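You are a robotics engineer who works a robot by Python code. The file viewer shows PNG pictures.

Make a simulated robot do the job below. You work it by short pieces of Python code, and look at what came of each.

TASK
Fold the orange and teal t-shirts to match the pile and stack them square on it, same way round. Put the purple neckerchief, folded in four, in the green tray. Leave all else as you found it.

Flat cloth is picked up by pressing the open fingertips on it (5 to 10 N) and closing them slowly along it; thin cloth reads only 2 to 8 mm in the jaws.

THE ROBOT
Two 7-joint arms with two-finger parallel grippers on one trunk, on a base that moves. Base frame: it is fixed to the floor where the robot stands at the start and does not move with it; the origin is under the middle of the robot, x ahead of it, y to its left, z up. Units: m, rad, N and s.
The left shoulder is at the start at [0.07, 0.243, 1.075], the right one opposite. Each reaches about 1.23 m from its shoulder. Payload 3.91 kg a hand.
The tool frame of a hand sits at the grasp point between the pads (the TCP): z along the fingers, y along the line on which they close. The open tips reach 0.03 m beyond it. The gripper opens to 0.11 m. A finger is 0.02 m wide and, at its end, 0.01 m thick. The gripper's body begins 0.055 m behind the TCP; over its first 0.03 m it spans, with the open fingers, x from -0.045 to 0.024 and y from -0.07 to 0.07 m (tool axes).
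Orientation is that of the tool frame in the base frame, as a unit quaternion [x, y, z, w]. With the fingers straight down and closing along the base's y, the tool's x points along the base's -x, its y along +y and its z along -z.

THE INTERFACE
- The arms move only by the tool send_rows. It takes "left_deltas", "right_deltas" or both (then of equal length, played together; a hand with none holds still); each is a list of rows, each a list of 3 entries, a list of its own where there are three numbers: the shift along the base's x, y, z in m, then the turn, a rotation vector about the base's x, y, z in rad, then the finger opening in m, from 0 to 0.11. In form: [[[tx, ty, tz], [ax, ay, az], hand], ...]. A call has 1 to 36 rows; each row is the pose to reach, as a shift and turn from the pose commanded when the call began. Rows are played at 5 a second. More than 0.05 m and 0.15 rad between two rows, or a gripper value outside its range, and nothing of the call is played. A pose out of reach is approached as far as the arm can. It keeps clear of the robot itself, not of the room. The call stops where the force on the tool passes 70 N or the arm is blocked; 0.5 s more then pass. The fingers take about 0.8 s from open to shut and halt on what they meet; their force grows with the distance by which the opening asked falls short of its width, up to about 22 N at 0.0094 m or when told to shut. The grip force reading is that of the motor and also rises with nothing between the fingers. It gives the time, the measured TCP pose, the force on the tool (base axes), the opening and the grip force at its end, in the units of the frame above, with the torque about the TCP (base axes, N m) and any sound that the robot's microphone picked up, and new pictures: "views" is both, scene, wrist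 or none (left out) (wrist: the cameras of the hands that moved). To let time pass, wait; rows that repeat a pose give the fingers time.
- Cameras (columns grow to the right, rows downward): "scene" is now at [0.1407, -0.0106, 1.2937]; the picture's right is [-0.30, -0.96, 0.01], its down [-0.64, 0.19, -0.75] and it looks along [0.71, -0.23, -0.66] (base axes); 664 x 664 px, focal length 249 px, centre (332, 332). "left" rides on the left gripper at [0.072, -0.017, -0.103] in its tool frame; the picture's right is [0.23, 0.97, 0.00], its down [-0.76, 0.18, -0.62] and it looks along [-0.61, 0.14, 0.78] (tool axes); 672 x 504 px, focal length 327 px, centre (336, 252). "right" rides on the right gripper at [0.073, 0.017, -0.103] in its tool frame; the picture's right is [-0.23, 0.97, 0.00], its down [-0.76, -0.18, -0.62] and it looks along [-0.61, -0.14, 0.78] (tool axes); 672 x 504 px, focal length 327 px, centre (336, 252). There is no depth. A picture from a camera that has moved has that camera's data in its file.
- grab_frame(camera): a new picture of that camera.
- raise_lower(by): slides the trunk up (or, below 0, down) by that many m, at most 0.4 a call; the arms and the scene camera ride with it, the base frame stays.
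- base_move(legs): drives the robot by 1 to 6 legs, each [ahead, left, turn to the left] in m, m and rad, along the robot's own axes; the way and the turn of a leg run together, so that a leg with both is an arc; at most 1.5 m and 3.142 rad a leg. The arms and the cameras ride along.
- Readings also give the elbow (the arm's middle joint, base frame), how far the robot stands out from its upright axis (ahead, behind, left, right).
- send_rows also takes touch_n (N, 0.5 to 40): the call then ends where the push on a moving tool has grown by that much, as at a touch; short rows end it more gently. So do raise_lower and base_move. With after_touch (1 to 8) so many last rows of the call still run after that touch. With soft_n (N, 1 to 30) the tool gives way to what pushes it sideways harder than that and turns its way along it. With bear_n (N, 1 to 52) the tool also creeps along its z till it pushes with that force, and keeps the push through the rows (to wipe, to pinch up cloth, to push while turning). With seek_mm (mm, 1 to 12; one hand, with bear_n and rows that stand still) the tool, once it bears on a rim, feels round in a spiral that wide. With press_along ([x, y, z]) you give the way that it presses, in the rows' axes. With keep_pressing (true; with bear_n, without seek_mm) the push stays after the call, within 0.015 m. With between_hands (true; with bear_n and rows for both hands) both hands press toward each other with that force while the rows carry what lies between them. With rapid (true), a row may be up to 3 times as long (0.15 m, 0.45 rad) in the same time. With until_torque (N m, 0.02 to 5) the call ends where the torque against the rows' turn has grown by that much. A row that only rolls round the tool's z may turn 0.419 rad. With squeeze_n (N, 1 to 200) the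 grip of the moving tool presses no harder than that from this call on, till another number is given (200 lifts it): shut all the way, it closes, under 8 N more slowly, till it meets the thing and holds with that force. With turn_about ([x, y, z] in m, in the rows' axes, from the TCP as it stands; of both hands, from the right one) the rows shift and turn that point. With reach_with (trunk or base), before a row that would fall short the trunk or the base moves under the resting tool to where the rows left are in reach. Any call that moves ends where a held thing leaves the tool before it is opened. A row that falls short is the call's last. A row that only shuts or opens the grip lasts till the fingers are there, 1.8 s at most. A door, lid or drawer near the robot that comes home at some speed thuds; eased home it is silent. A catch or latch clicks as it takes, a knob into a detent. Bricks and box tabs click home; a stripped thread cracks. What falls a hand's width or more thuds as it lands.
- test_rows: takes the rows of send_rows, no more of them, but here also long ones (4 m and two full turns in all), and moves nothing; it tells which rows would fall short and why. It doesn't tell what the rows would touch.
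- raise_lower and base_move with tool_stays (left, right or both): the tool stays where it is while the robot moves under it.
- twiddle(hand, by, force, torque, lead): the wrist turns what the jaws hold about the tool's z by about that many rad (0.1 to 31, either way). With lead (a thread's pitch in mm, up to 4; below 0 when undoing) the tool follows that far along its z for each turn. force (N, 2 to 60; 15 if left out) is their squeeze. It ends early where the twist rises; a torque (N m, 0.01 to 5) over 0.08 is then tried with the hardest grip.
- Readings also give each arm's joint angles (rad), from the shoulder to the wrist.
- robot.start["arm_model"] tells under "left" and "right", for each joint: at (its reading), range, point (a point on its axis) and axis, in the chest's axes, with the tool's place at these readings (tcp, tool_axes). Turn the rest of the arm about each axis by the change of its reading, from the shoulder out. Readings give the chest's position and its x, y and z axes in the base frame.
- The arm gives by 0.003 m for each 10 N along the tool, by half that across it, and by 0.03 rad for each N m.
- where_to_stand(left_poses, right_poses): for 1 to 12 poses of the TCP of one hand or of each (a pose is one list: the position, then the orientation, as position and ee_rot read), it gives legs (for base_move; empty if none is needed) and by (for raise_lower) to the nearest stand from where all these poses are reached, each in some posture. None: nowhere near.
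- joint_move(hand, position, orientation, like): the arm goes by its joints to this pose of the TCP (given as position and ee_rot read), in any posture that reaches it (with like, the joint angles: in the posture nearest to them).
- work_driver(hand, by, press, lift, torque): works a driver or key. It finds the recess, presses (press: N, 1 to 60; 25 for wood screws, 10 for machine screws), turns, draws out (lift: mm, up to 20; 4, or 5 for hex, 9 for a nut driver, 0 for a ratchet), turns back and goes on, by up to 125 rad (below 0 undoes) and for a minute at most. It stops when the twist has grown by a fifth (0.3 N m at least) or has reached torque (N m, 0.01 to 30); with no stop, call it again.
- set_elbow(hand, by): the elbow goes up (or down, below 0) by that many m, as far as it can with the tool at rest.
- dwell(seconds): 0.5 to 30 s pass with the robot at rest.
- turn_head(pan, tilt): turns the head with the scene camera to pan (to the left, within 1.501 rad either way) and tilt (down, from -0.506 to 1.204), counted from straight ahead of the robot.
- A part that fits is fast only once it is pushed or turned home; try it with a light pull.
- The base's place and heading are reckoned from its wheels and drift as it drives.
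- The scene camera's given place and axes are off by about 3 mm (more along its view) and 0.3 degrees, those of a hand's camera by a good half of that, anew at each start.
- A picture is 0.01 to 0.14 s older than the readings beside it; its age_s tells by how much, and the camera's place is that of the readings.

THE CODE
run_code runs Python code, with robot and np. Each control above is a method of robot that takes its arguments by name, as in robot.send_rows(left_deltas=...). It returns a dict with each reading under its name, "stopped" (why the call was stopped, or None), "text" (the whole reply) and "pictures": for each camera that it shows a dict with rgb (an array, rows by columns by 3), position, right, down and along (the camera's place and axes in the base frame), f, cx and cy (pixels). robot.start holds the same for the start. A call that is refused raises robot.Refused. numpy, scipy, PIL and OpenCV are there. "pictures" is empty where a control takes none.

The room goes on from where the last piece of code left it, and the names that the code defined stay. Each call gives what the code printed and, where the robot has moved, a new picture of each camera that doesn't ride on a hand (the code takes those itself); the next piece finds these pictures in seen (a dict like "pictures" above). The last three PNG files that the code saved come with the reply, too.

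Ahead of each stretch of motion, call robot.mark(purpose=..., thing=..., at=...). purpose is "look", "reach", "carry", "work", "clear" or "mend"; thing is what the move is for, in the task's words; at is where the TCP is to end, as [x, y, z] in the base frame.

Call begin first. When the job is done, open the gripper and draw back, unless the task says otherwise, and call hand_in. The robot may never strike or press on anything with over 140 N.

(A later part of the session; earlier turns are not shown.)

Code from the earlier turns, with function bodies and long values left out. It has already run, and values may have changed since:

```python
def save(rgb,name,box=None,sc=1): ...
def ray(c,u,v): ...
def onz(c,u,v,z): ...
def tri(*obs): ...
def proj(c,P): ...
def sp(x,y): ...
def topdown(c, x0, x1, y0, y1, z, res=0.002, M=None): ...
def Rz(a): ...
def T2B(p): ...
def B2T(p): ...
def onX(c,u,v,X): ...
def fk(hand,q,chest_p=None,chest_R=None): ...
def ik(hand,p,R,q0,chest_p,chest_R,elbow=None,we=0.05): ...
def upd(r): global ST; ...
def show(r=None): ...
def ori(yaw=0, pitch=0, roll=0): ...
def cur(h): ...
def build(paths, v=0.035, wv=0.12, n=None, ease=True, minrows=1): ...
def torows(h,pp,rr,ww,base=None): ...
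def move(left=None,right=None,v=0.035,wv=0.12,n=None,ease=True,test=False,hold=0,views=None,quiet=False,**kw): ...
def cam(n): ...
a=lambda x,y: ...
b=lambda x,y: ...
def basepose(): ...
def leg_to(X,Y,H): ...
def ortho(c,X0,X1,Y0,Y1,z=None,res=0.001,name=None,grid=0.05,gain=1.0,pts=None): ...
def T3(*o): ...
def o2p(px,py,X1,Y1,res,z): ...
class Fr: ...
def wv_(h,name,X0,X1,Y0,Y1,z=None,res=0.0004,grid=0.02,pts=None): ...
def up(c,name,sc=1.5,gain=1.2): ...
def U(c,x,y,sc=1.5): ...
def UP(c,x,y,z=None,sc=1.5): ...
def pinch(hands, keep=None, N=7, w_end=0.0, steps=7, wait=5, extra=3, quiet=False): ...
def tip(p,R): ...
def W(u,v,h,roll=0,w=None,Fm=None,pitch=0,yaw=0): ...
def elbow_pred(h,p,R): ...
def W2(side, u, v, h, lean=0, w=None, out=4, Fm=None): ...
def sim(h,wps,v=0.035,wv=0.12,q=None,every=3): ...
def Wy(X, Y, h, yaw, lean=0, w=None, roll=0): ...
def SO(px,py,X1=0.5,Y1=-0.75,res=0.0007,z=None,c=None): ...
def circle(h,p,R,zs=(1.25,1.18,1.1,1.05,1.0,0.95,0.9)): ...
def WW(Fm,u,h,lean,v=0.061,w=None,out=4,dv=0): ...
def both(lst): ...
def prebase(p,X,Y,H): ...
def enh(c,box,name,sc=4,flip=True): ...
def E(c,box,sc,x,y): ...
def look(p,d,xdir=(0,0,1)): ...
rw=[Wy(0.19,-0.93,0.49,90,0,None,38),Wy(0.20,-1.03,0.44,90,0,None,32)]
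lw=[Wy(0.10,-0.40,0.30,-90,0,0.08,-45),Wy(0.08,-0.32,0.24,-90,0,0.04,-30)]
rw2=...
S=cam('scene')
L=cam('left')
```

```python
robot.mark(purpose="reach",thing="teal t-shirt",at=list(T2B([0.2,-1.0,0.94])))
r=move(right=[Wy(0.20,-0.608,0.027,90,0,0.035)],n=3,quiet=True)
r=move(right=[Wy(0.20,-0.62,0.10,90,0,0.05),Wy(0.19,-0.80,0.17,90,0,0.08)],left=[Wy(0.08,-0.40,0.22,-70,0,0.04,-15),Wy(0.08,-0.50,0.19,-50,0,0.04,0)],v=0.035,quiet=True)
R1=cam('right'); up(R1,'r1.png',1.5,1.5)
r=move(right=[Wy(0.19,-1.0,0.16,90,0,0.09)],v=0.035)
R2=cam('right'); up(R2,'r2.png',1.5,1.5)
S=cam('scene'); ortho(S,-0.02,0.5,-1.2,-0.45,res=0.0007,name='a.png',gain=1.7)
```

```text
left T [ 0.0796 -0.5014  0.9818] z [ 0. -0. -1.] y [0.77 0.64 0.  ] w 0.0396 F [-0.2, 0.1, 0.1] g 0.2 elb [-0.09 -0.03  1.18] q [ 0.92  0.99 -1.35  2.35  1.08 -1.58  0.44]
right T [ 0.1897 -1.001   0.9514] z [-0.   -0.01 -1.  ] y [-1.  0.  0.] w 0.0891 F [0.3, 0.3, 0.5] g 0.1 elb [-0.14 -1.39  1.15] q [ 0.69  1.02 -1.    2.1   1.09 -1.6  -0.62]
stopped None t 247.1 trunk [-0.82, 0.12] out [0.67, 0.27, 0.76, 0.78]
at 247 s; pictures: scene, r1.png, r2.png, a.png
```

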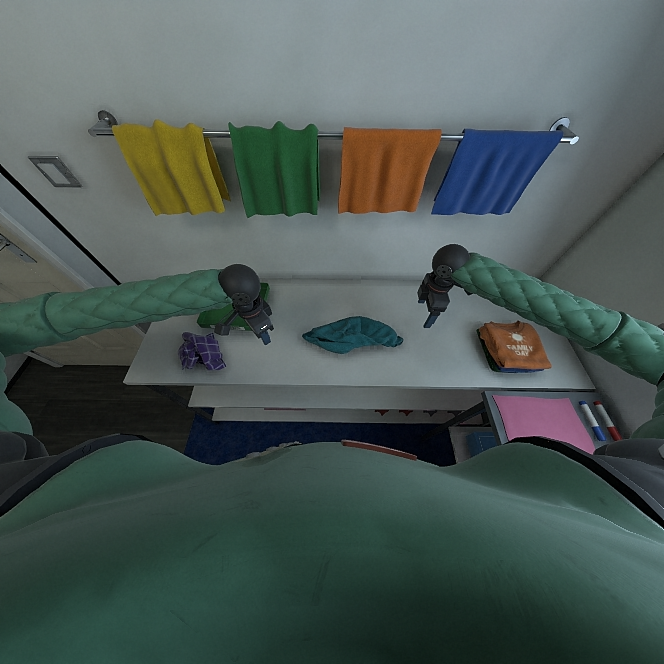

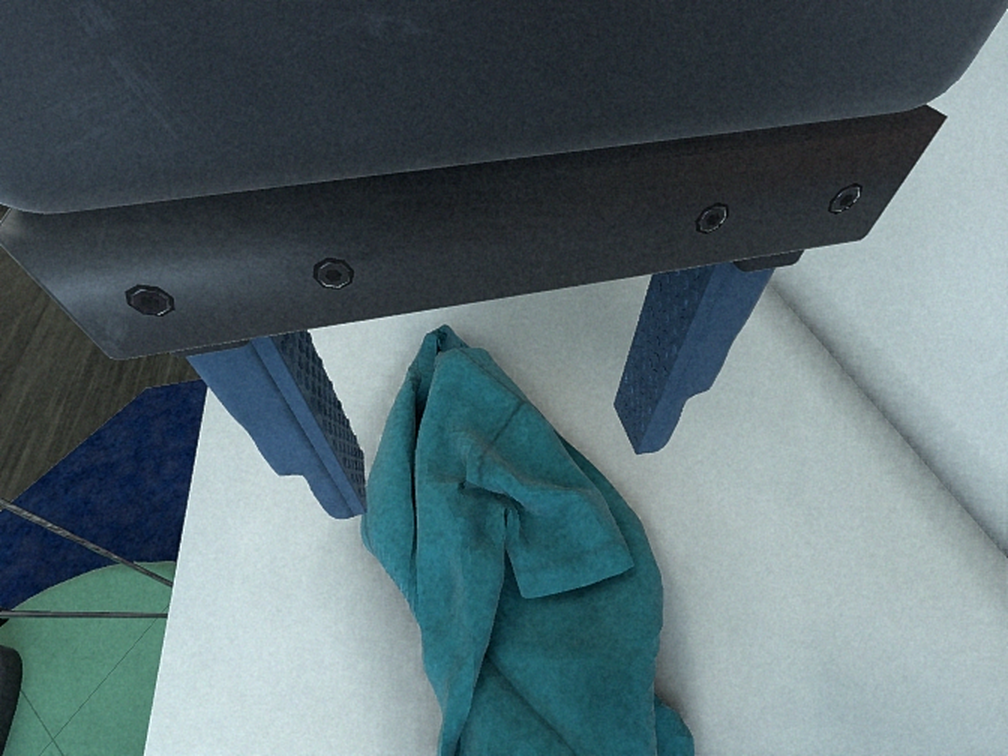

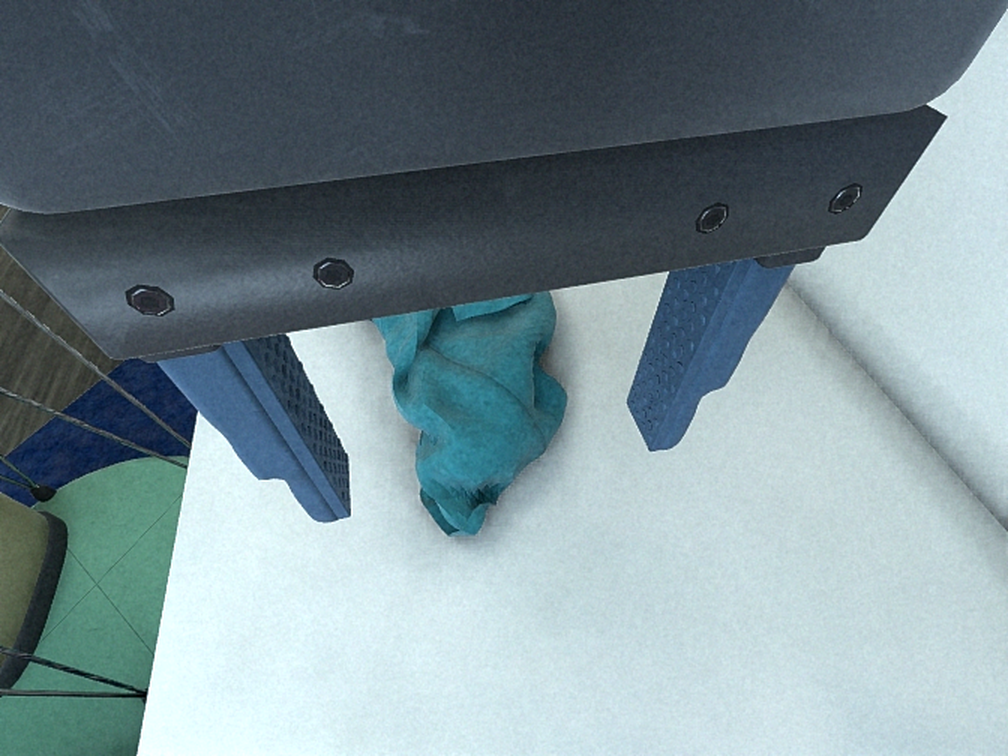

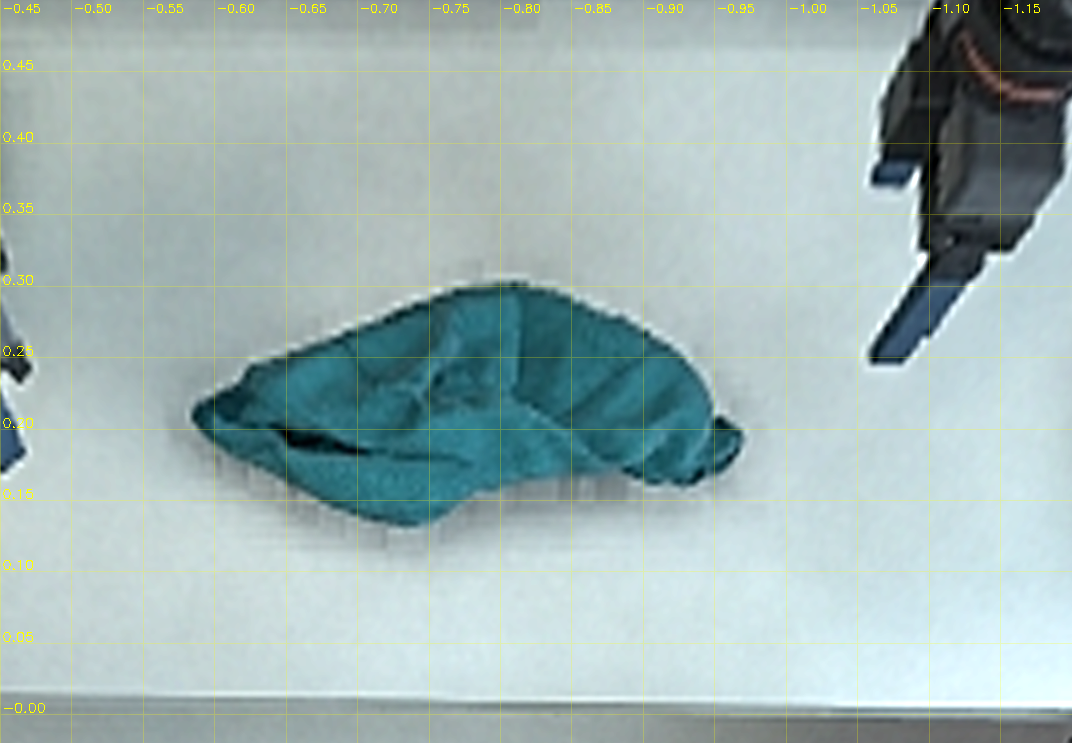

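```python
enh(R2,(235,185,395,370),'a.png',5.5)
enh(R1,(225,205,480,504),'b.png',3.4)
enh(S,(295,305,415,365),'c.png',9,False)
```

```text
at 247 s; pictures: a.png, b.png, c.png
```

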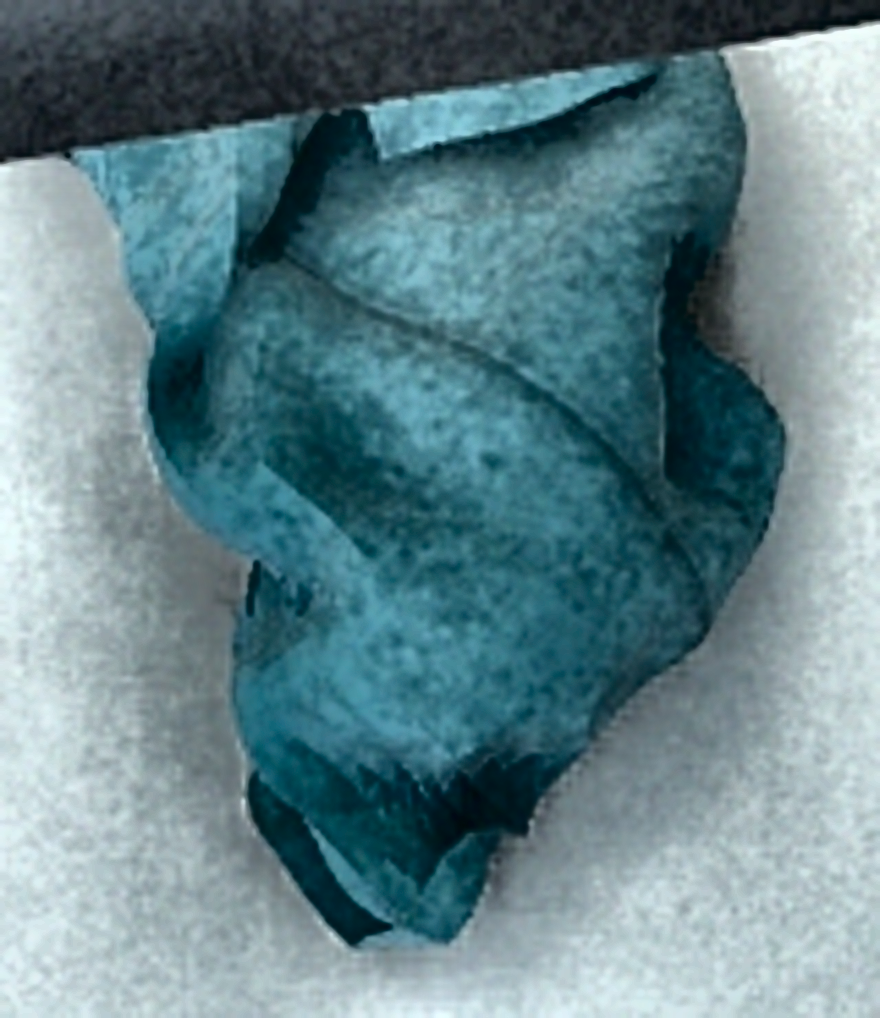

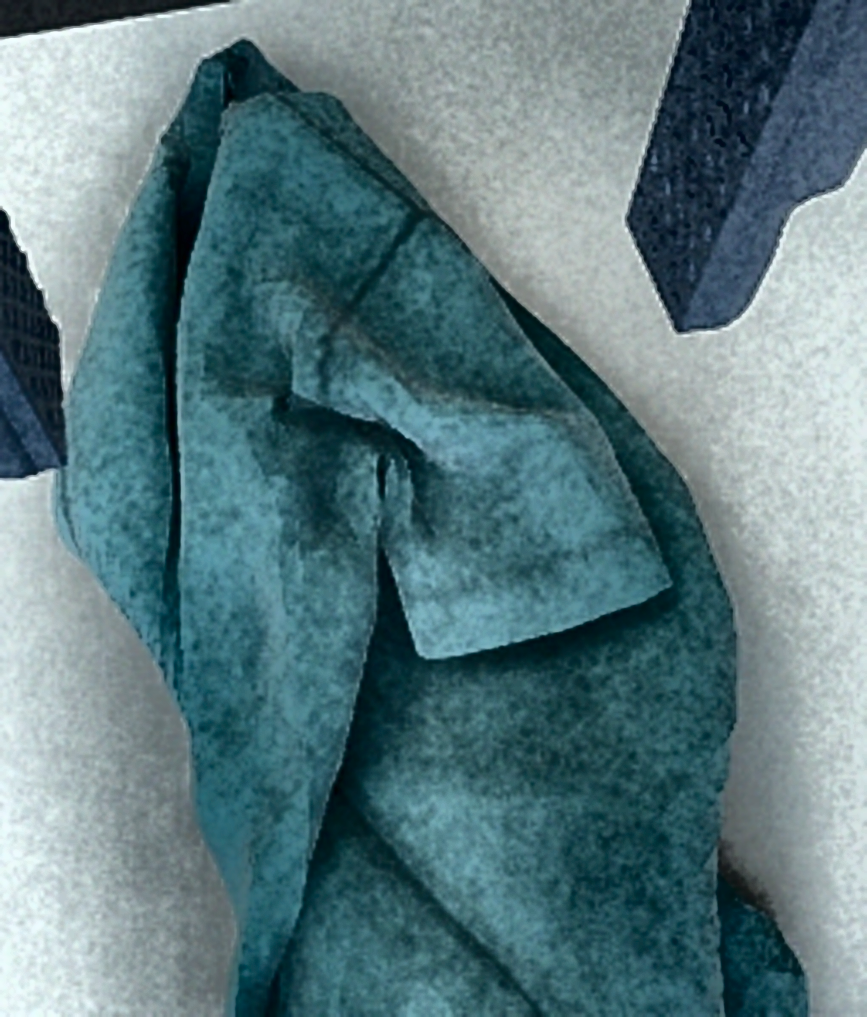

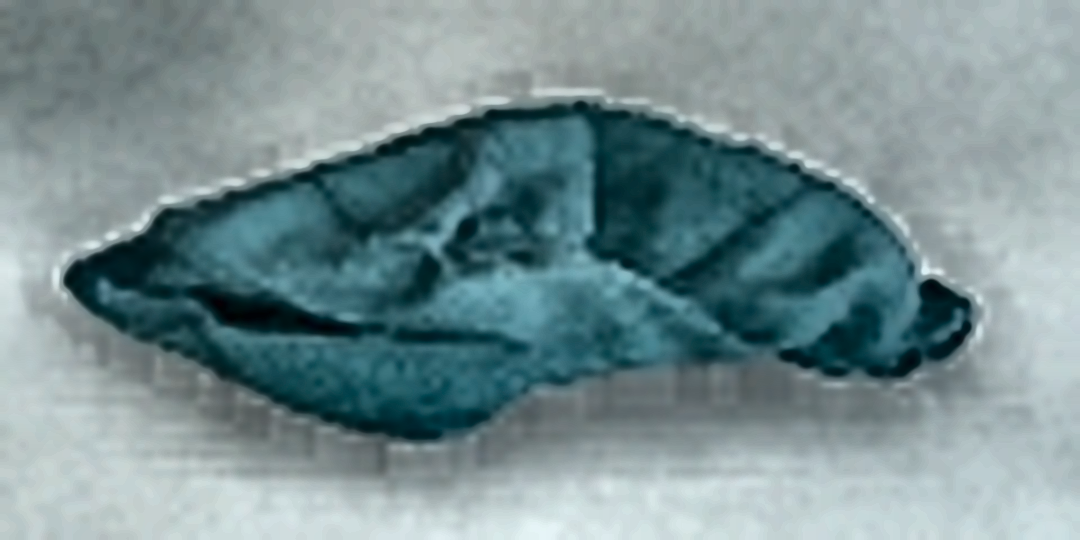

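```python
robot.mark(purpose="reach",thing="teal t-shirt",at=list(T2B([0.14,-0.73,0.80])))
lw=[Wy(0.085,-0.70,0.095,5,-28,0.07)]
move(left=lw,test=True)
r=move(left=lw,v=0.035)
L1=cam('left'); up(L1,'l.png',1.5,1.6); enh(L1,(120,200,560,450),'a.png',2.8)
```

```text
11 every row is in reach
left T [ 0.0705 -0.6987  0.8819] z [ 0.47  0.   -0.89] y [-0.07  1.   -0.04] w 0.0695 F [0.0, 0.1, -0.1] g 0.1 elb [-0.07 -0.2   0.99] q [ 0.61  0.56 -1.4   2.24  0.22 -1.71  1.53]
right T [ 0.1898 -1.001   0.9505] z [-0.   -0.01 -1.  ] y [-1.  0.  0.] w 0.0891 F [0.1, 0.1, 0.8] g 0.0 elb [-0.14 -1.38  1.15] q [ 0.69  1.01 -1.    2.1   1.09 -1.6  -0.62]
stopped None t 250.3 trunk [-0.82, 0.12] out [0.67, 0.27, 0.58, 0.78]
at 250 s; pictures: scene, l.png, a.png
```

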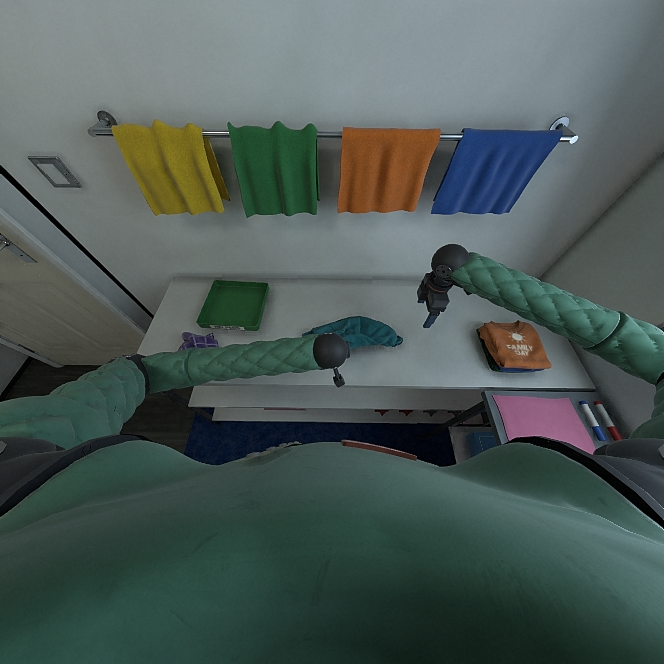

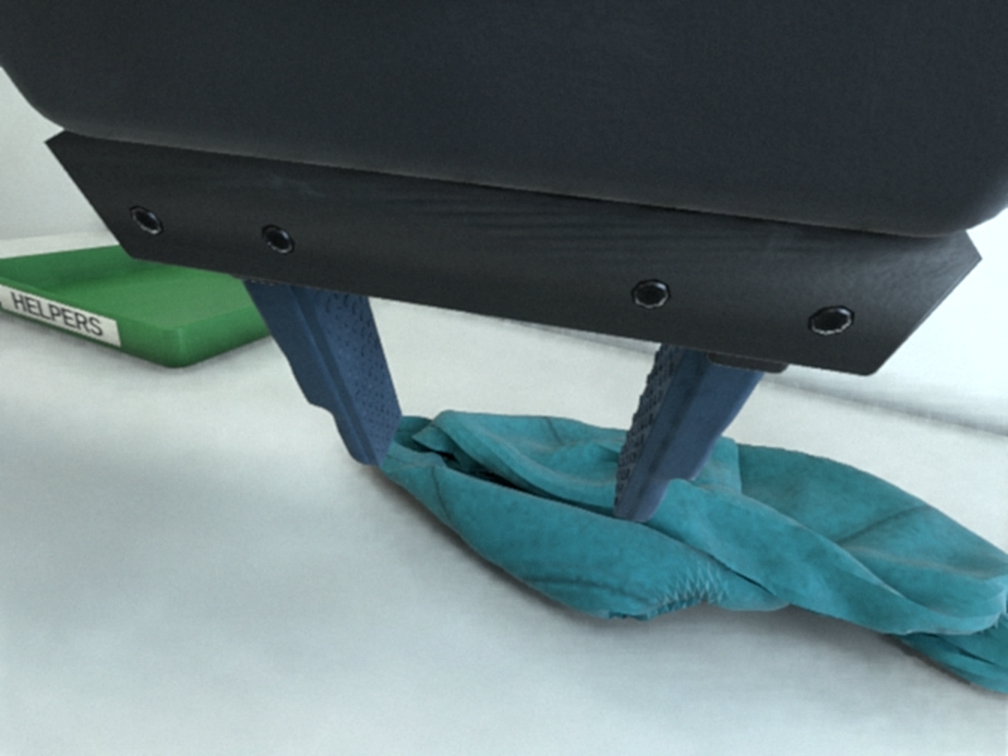

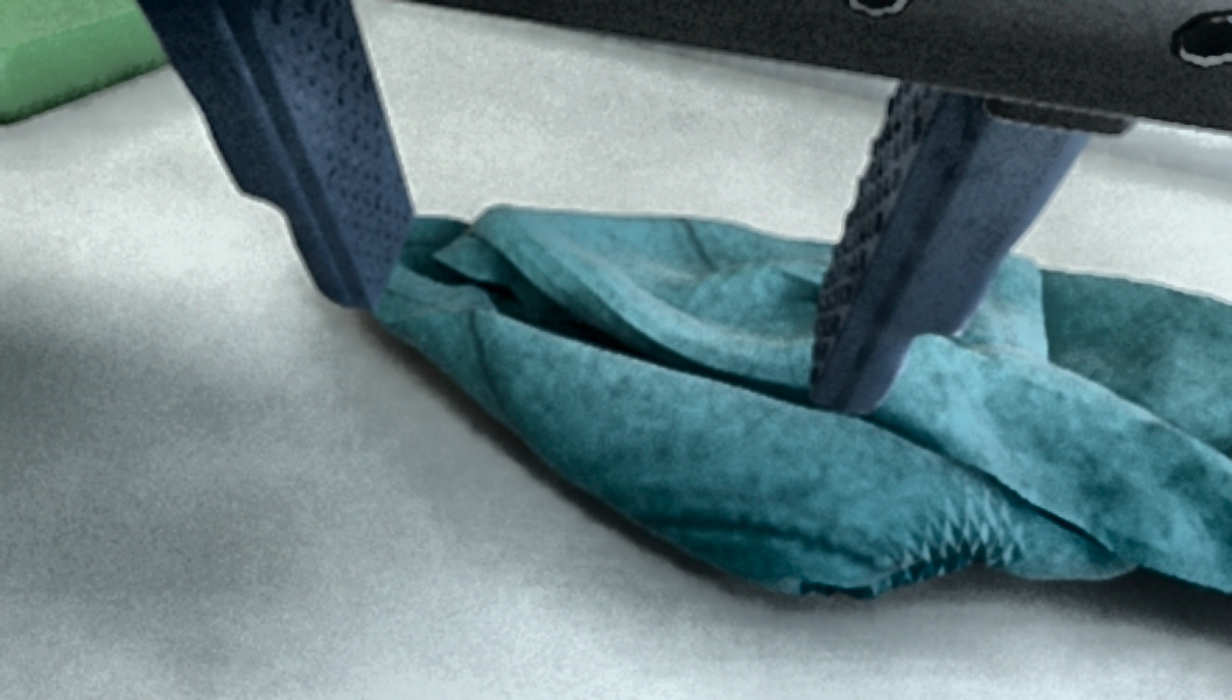

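```python
bL=(120,200); bR=(225,205)
for n,xy,z in[('tipB',(475,312),0.785),('seam',(510,425),0.768),('junB',(635,515),0.768),('arm',(875,565),0.772),('edge',(780,585),0.765)]:
    print(n,B2T(onz(*E(L1,bL,2.8,*xy),z)))
print('junA',T3(E(L1,bL,2.8,683,218),E(R1,bR,3.4,422,216)))
print('cuff tip',T3(E(L1,bL,2.8,1037,258),E(R1,bR,3.4,671,585)))
print('cuff low',T3(E(L1,bL,2.8,1046,360),E(R1,bR,3.4,420,658)))
print('tipB',T3(E(L1,bL,2.8,475,312),E(R1,bR,3.4,177,165)))
ortho(L1,0.09,0.33,-0.86,-0.56,z=0.77,res=0.0004,name='a.png',gain=1.7,grid=0.02)
ortho(R1,0.09,0.33,-0.86,-0.56,z=0.785,res=0.0004,name='b.png',gain=1.7,grid=0.02)
```

```text
tipB [ 0.1638 -0.6488  0.785 ]
seam [ 0.1437 -0.6691  0.768 ]
junB [ 0.1275 -0.708   0.768 ]
arm [ 0.1321 -0.7649  0.772 ]
edge [ 0.124  -0.7447  0.765 ]
junA (array([ 0.2303, -0.6924,  0.7973]), 0.0028)
cuff tip (array([ 0.2587, -0.8088,  0.8005]), 0.0019)
cuff low (array([ 0.1997, -0.8066,  0.7966]), 0.0014)
tipB (array([ 0.1626, -0.6478,  0.7875]), 0.0021)
at 250 s; pictures: a.png, b.png
```

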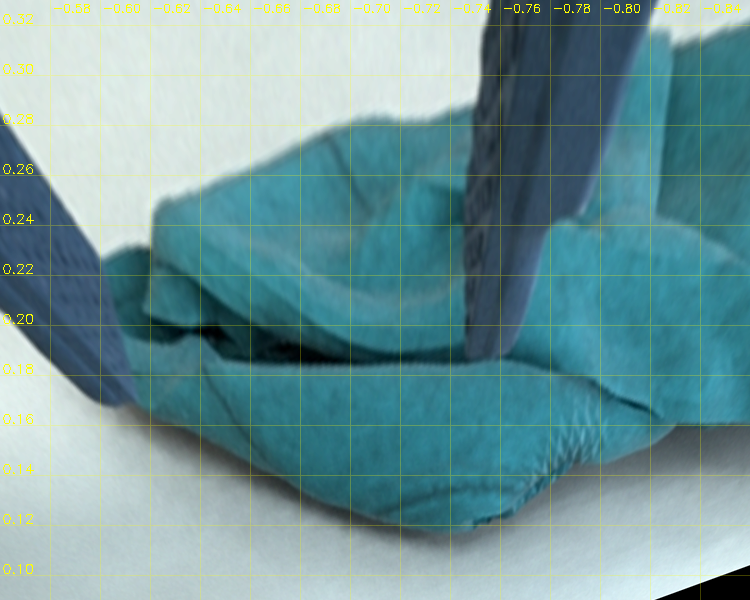

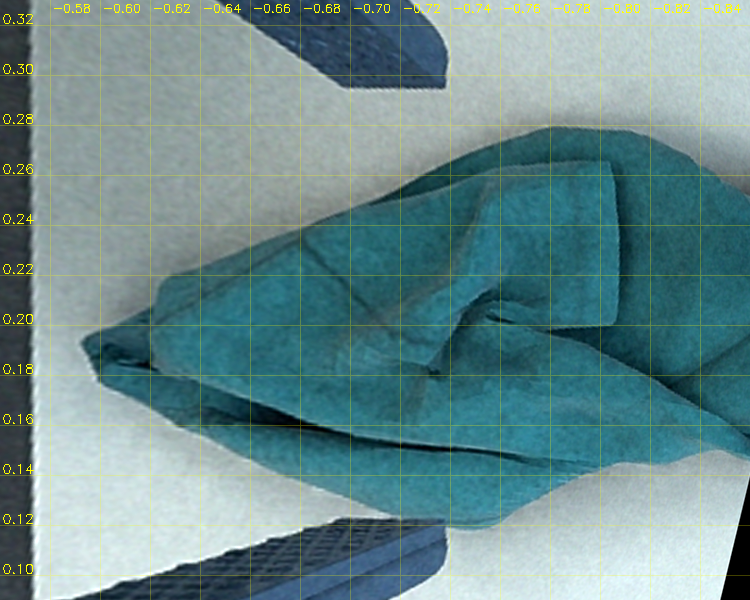

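```python
lw=[Wy(0.125,-0.703,0.075,40,-10,0.034),Wy(0.139,-0.702,0.05,68,0,0.034)]
r=move(left=lw,v=0.03,quiet=True)
L=cam('left'); up(L,'l0.png',1.2,1.6)
r=move(left=[Wy(0.139,-0.702,0.012,68,0,0.034)],v=0.014,quiet=True)
robot.mark(purpose="work",thing="teal t-shirt",at=list(T2B([0.2,-0.48,0.92])))
r=pinch(['left'],{'left':-1},steps=6,wait=3,extra=2,N=6)
L=cam('left'); up(L,'l1.png',1.2,1.6)
r=move(left=[Wy(0.148,-0.70,0.04,62,0),Wy(0.13,-0.66,0.10,20,0)],v=0.022)
L=cam('left'); up(L,'l2.png',1.2,1.6)
```

```text
left T [ 0.1523 -0.707   0.7928] z [ 0.  0. -1.] y [-0.93  0.38  0.  ] w 0.0033 F [-1.5, -0.5, 5.6] g 19.0 elb [-0.13 -0.3   0.91] q [ 0.39  0.36 -0.94  1.87  0.53 -1.78  2.19]
right T [ 0.1897 -1.0009  0.9505] z [-0.   -0.01 -1.  ] y [-1.  0.  0.] w 0.0891 F [0.3, 0.3, 0.5] g 0.1 elb [-0.14 -1.38  1.15] q [ 0.69  1.01 -1.    2.1   1.09 -1.6  -0.62]
stopped None t 256.9 trunk [-0.82, 0.12] out [0.67, 0.27, 0.49, 0.78]
left T [ 0.1298 -0.6597  0.8886] z [ 0. -0. -1.] y [-0.35  0.94 -0.  ] w 0.0033 F [0.1, 0.1, -0.3] g 18.4 elb [-0.08 -0.21  0.97] q [ 0.56  0.53 -1.04  2.08  0.76 -1.83  1.55]
right T [ 0.1898 -1.0008  0.9506] z [-0.   -0.01 -1.  ] y [-1.  0.  0.] w 0.0891 F [0.1, 0.3, 0.5] g 0.0 elb [-0.14 -1.38  1.15] q [ 0.69  1.01 -1.    2.1   1.09 -1.6  -0.62]
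stopped None t 259.2 trunk [-0.82, 0.12] out [0.67, 0.27, 0.58, 0.78]
at 259 s; pictures: scene, l0.png, l1.png, l2.png
```

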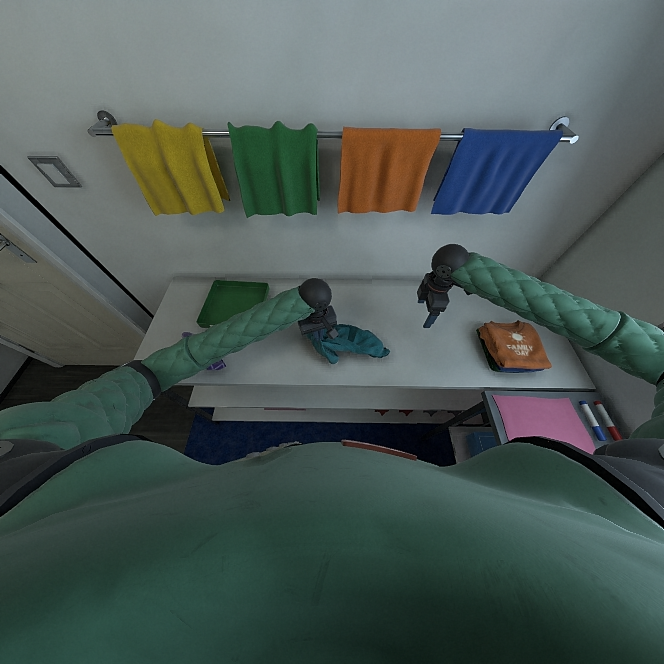

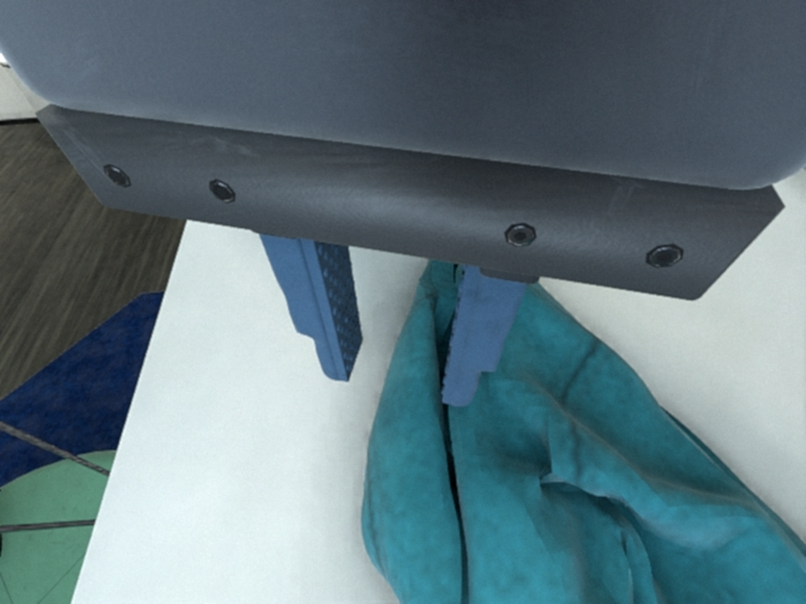

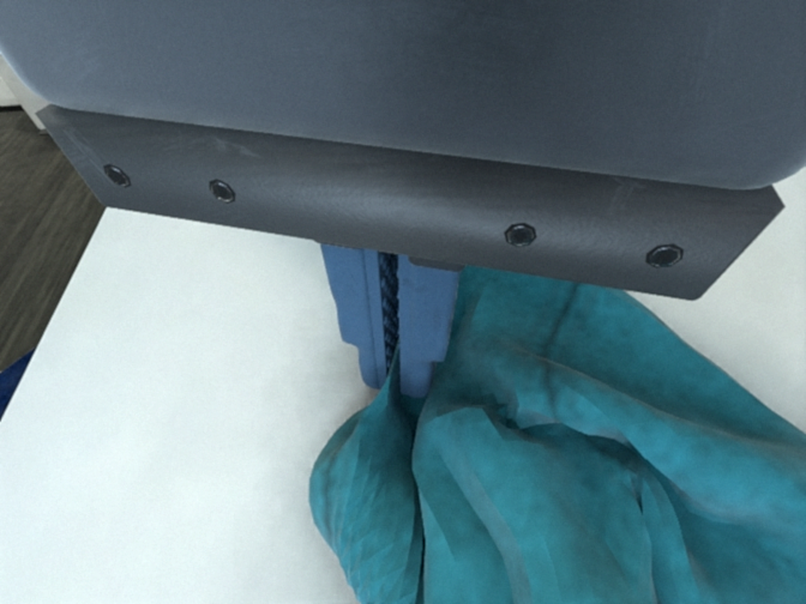

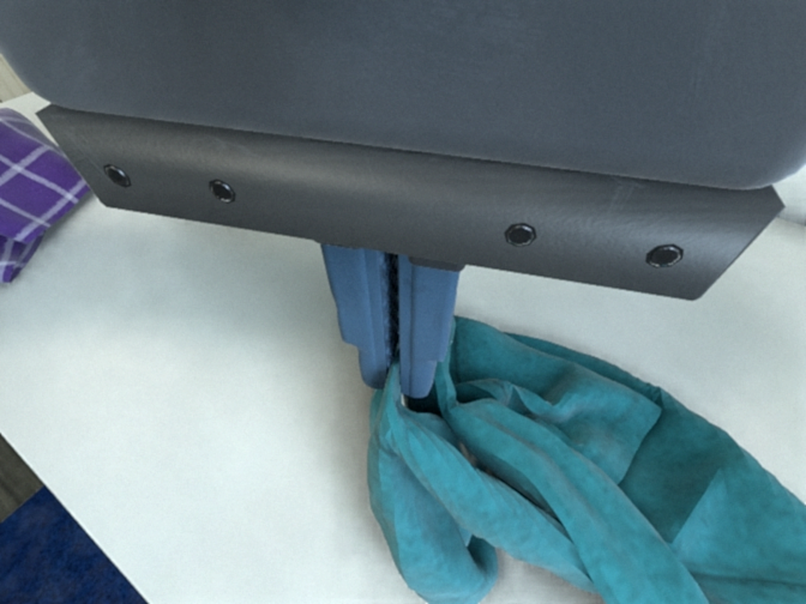

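```python
lw=[Wy(0.10,-0.58,0.095,-35,0),Wy(0.12,-0.49,0.085,-85,0)]
rw=[Wy(0.20,-0.90,0.15,95,0,0.07),Wy(0.21,-0.76,0.13,100,0,0.06)]
r=move(left=lw,right=rw,v=0.022,wv=0.12)
R1=cam('right'); up(R1,'r.png',1.5,1.6); L1=cam('left'); up(L1,'l.png',1.5,1.6)
S=cam('scene'); ortho(S,-0.02,0.5,-1.1,-0.35,res=0.0007,name='a.png',gain=1.7)
```

```text
left T [ 0.1204 -0.4907  0.8762] z [-0.01  0.   -1.  ] y [ 1.    0.08 -0.01] w 0.0033 F [0.1, -0.1, -0.2] g 19.3 elb [-0.1  -0.04  1.13] q [ 0.78  0.93 -1.33  2.15  0.97 -1.49 -0.3 ]
right T [ 0.2104 -0.7601  0.9212] z [-0. -0. -1.] y [-0.98 -0.17  0.  ] w 0.0592 F [0.3, 0.1, 0.6] g 0.0 elb [-0.01 -1.21  1.05] q [ 0.78  0.58 -1.16  1.97  0.95 -1.73 -0.55]
stopped None t 264.9 trunk [-0.82, 0.12] out [0.69, 0.27, 0.74, 0.6]
at 265 s; pictures: scene, r.png, l.png, a.png
```

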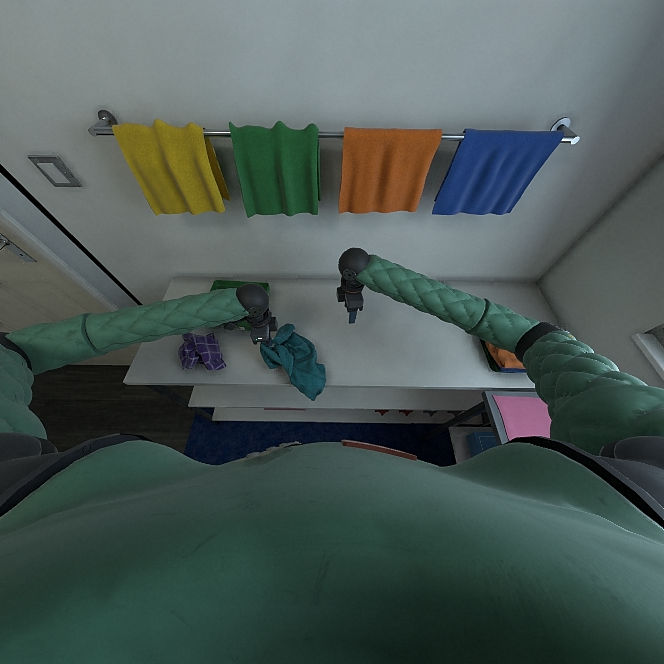

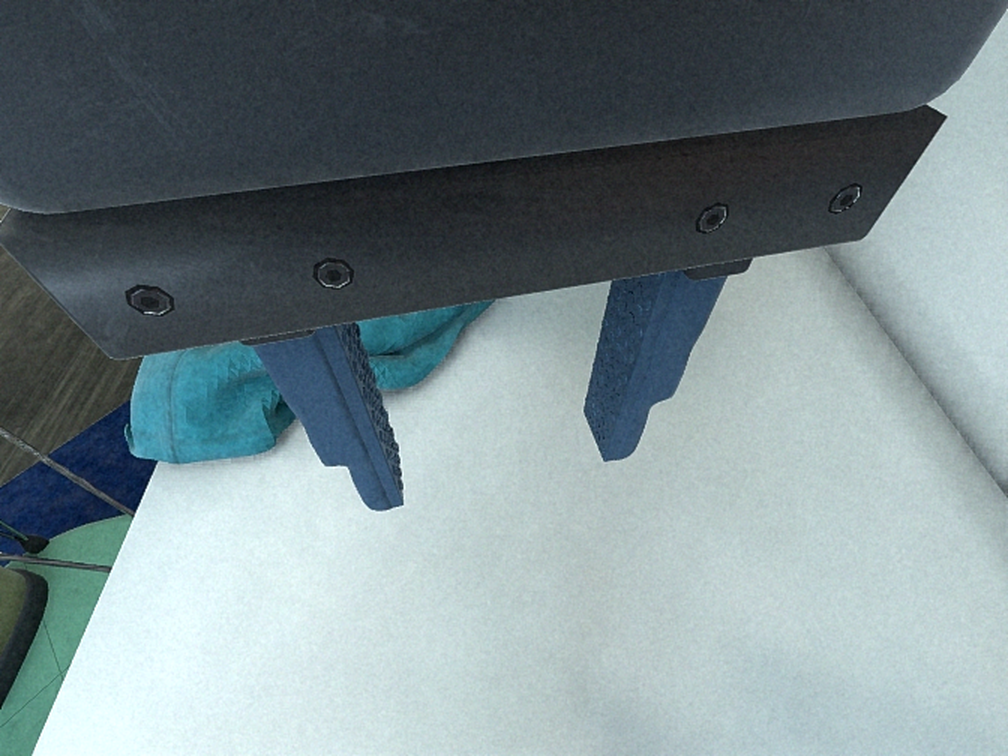

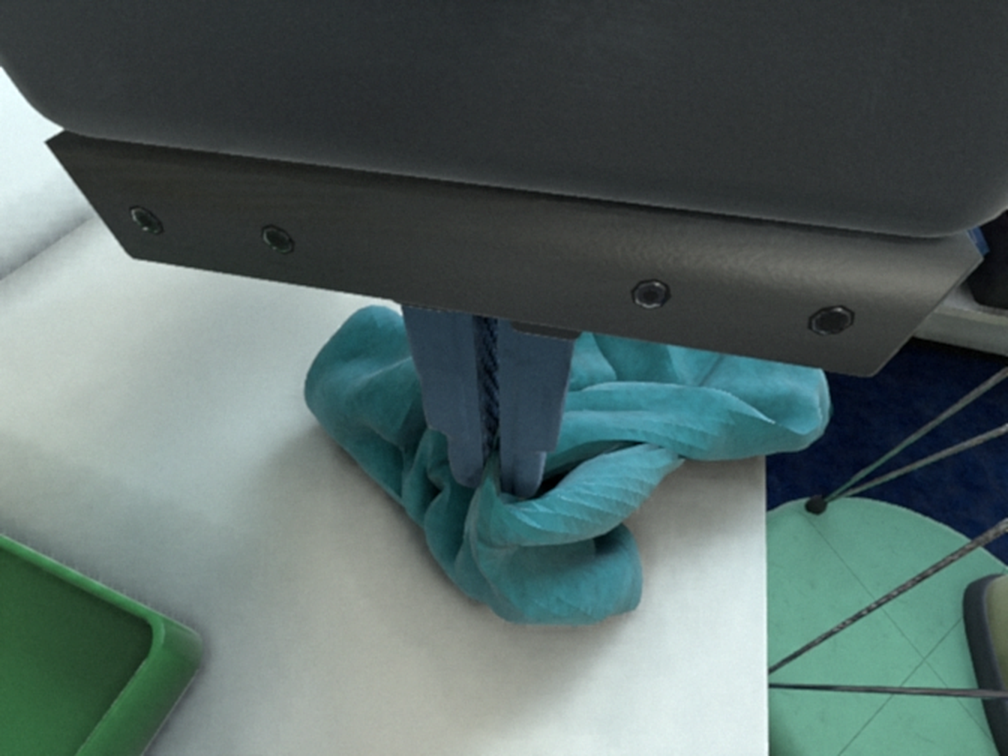

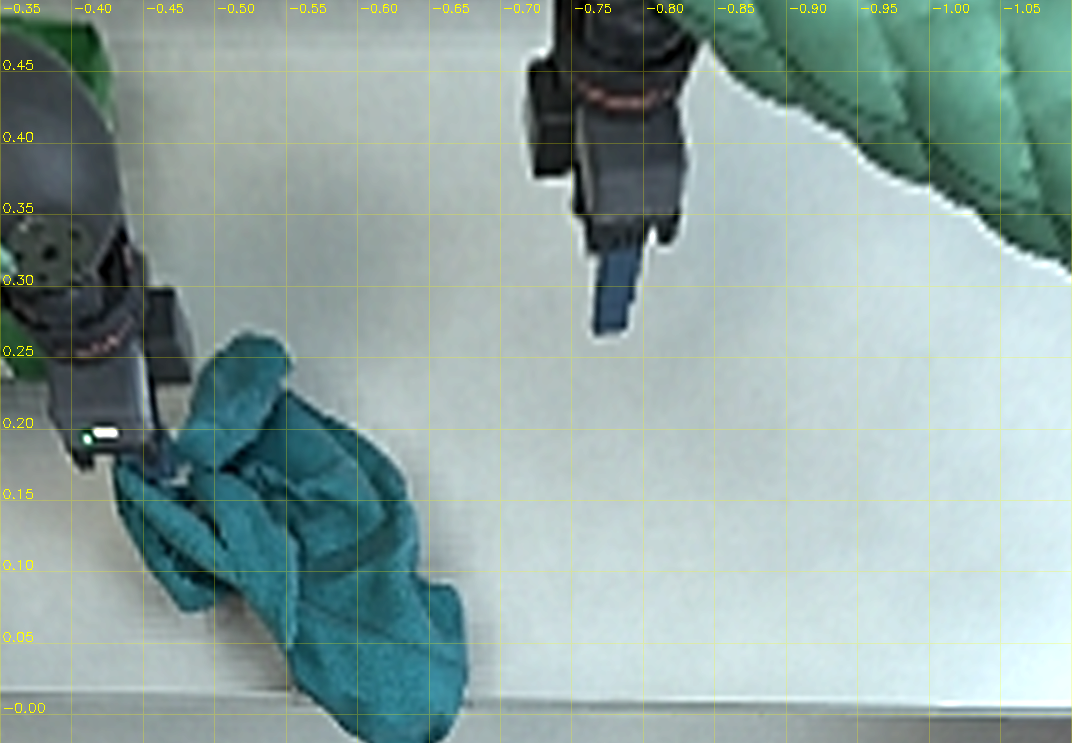

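```python
robot.mark(purpose="reach",thing="teal t-shirt",at=list(T2B([0.17,-0.59,0.82])))
R0=R1
r=move(left=[Wy(0.12,-0.485,0.085,-85,0,None,-30)],right=[Wy(0.15,-0.645,0.11,70,0,0.06,8)],v=0.03)
R1=cam('right'); up(R1,'r.png',1.5,1.6); enh(R1,(150,200,520,480),'a.png',3.2)
S=cam('scene')
```

```text
left T [ 0.1205 -0.469   0.8722] z [-0.   -0.5  -0.87] y [ 1.    0.08 -0.04] w 0.0033 F [0.0, -0.2, 0.0] g 18.8 elb [-0.18  0.01  1.16] q [ 0.63  1.1  -1.2   2.11  1.32 -0.94 -0.64]
right T [ 0.1506 -0.6486  0.901 ] z [ 0.    0.14 -0.99] y [-0.94  0.34  0.05] w 0.0592 F [0.3, 0.3, 0.3] g 0.1 elb [-0.04 -1.13  0.97] q [ 0.63  0.41 -1.1   1.99  0.82 -1.72  0.03]
stopped None t 266.7 trunk [-0.82, 0.12] out [0.63, 0.27, 0.8, 0.52]
at 267 s; pictures: scene, r.png, a.png
```

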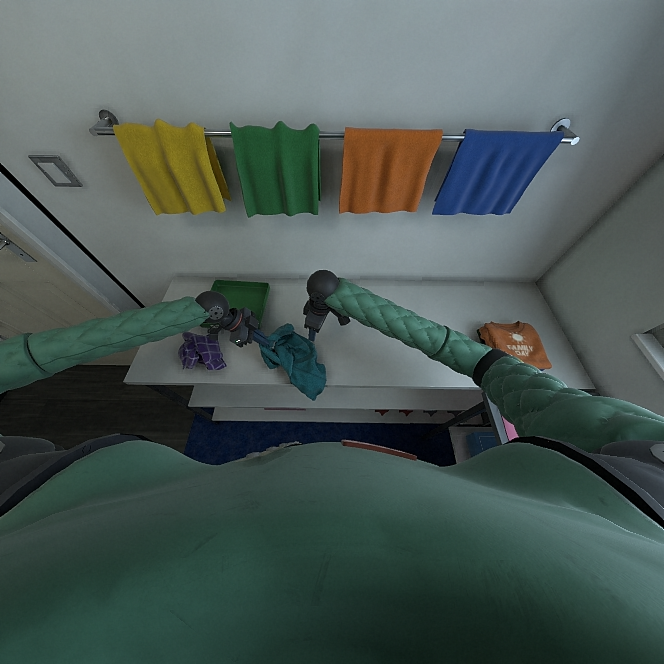

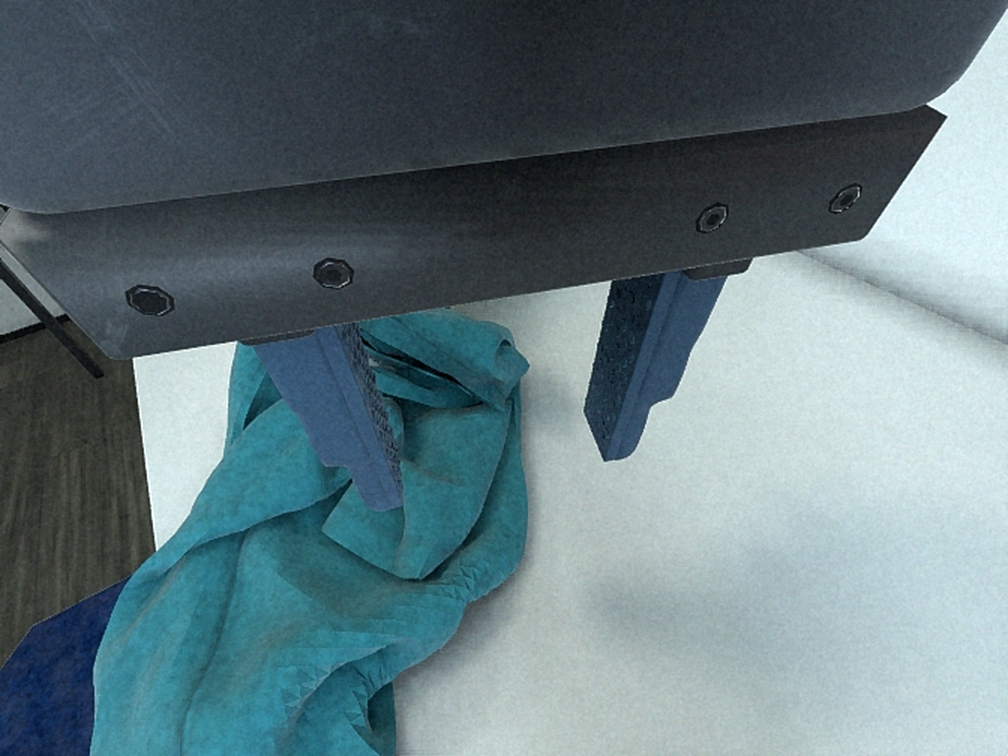

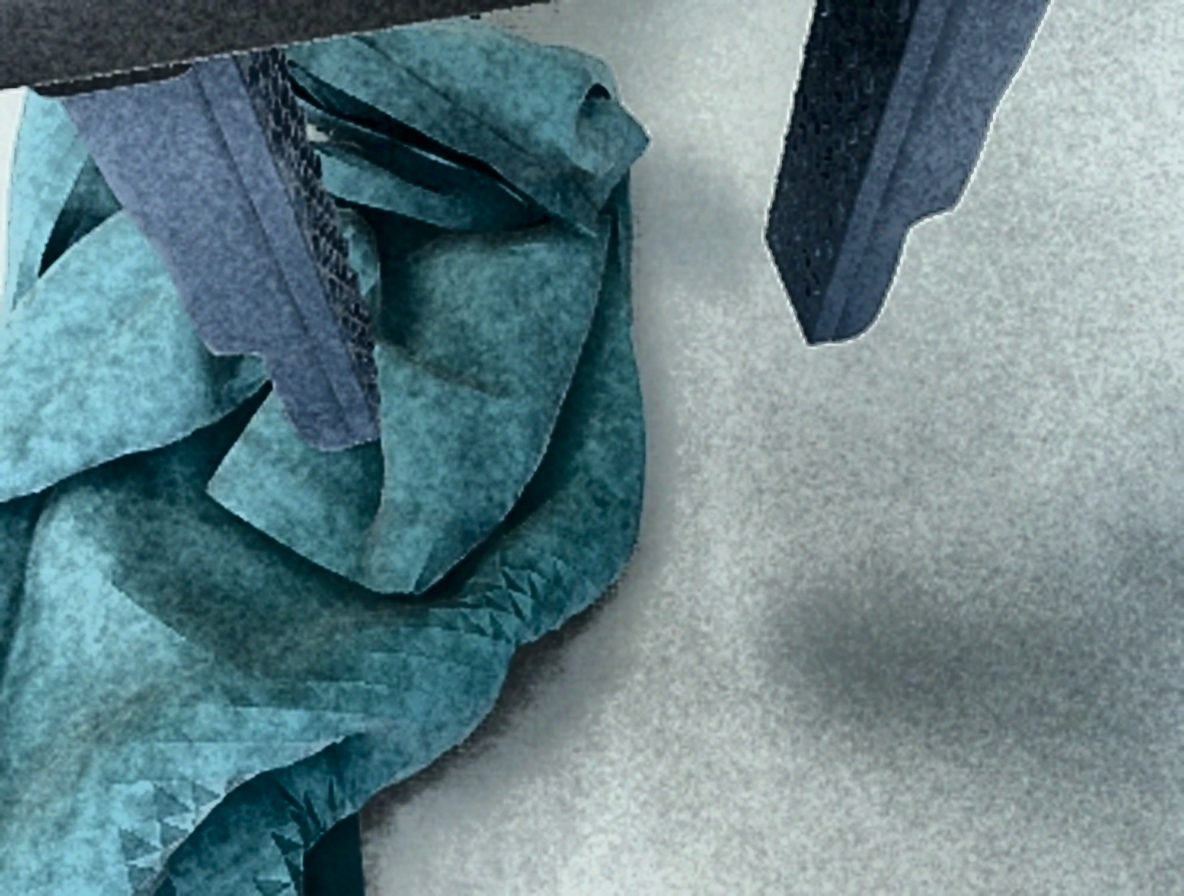

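```python
enh(S,(255,315,335,405),'a.png',10,False)
bR=(150,200)
print(B2T(R1['position']))
for z in (0.78,0.79,0.80,0.81):
    print(z,[B2T(onz(*E(R1,bR,3.2,*xy),z)).round(3)[:2] for xy in [(207,492),(415,592),(520,497),(570,370),(612,215)]])
ortho(S,0.02,0.28,-0.70,-0.42,z=0.80,res=0.0004,name='b.png',gain=1.9,grid=0.02)
ortho(R1,0.02,0.28,-0.70,-0.42,z=0.80,res=0.0004,name='c.png',gain=1.7,grid=0.02)
```

```text
[ 0.1099 -0.7256  0.9943]
0.78 [array([ 0.085, -0.569]), array([ 0.115, -0.618]), array([ 0.144, -0.612]), array([ 0.171, -0.59 ]), array([ 0.208, -0.553])]
0.79 [array([ 0.087, -0.576]), array([ 0.115, -0.623]), array([ 0.142, -0.617]), array([ 0.168, -0.596]), array([ 0.203, -0.561])]
0.8 [array([ 0.088, -0.583]), array([ 0.115, -0.628]), array([ 0.141, -0.622]), array([ 0.165, -0.602]), array([ 0.199, -0.569])]
0.81 [array([ 0.089, -0.591]), array([ 0.114, -0.633]), array([ 0.139, -0.628]), array([ 0.162, -0.609]), array([ 0.194, -0.577])]
at 267 s; pictures: a.png, b.png, c.png
```

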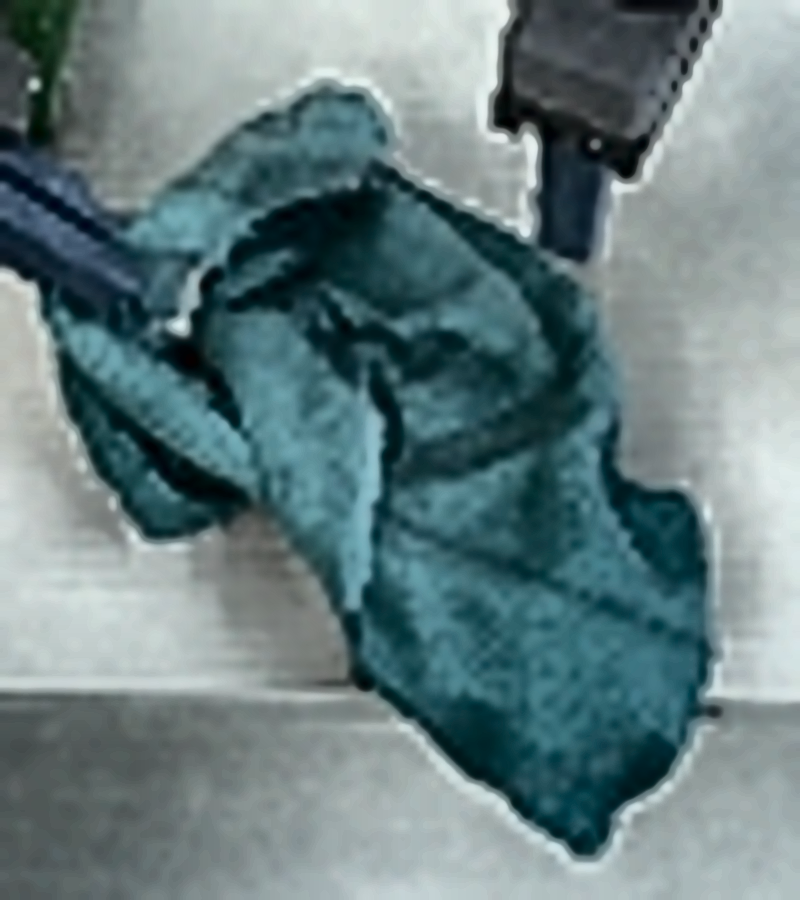

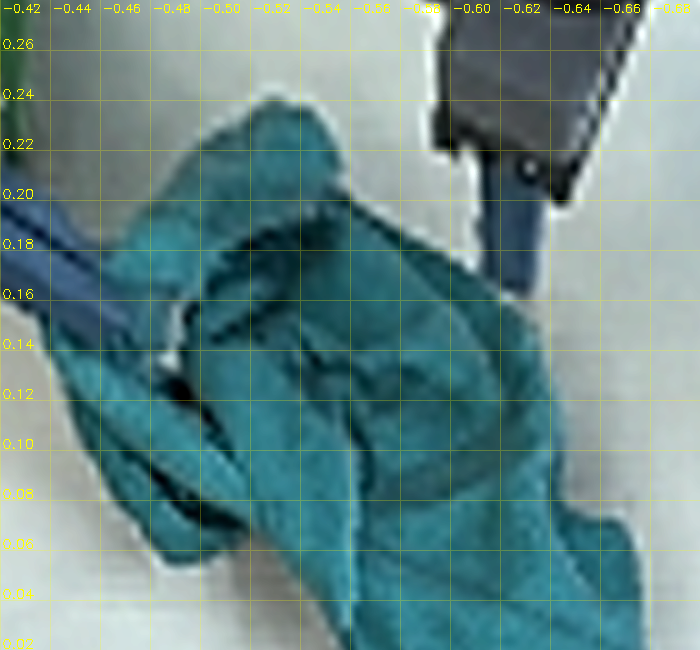

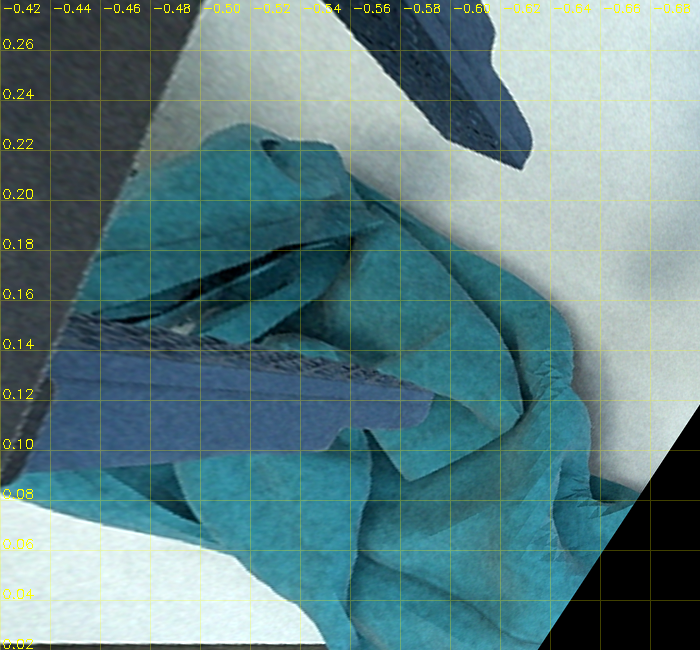

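```python
r=move(right=[Wy(0.166,-0.585,0.075,41,0,0.04,10)],v=0.025)
R2=cam('right'); up(R2,'r.png',1.5,1.6); enh(R2,(150,200,520,504),'a.png',3.0)
```

```text
left T [ 0.1202 -0.4692  0.8721] z [-0.   -0.5  -0.87] y [ 1.    0.08 -0.04] w 0.0033 F [-0.2, -0.2, 0.0] g 18.9 elb [-0.18  0.01  1.16] q [ 0.63  1.1  -1.2   2.11  1.32 -0.94 -0.64]
right T [ 0.1658 -0.5906  0.8655] z [ 0.    0.17 -0.99] y [-0.66  0.74  0.13] w 0.0403 F [-0.2, 0.4, 0.5] g 0.1 elb [-0.06 -1.06  0.93] q [ 0.55  0.28 -1.04  1.86  0.7  -1.72  0.45]
stopped None t 268.3 trunk [-0.82, 0.12] out [0.64, 0.27, 0.8, 0.44]
at 268 s; pictures: scene, r.png, a.png
```

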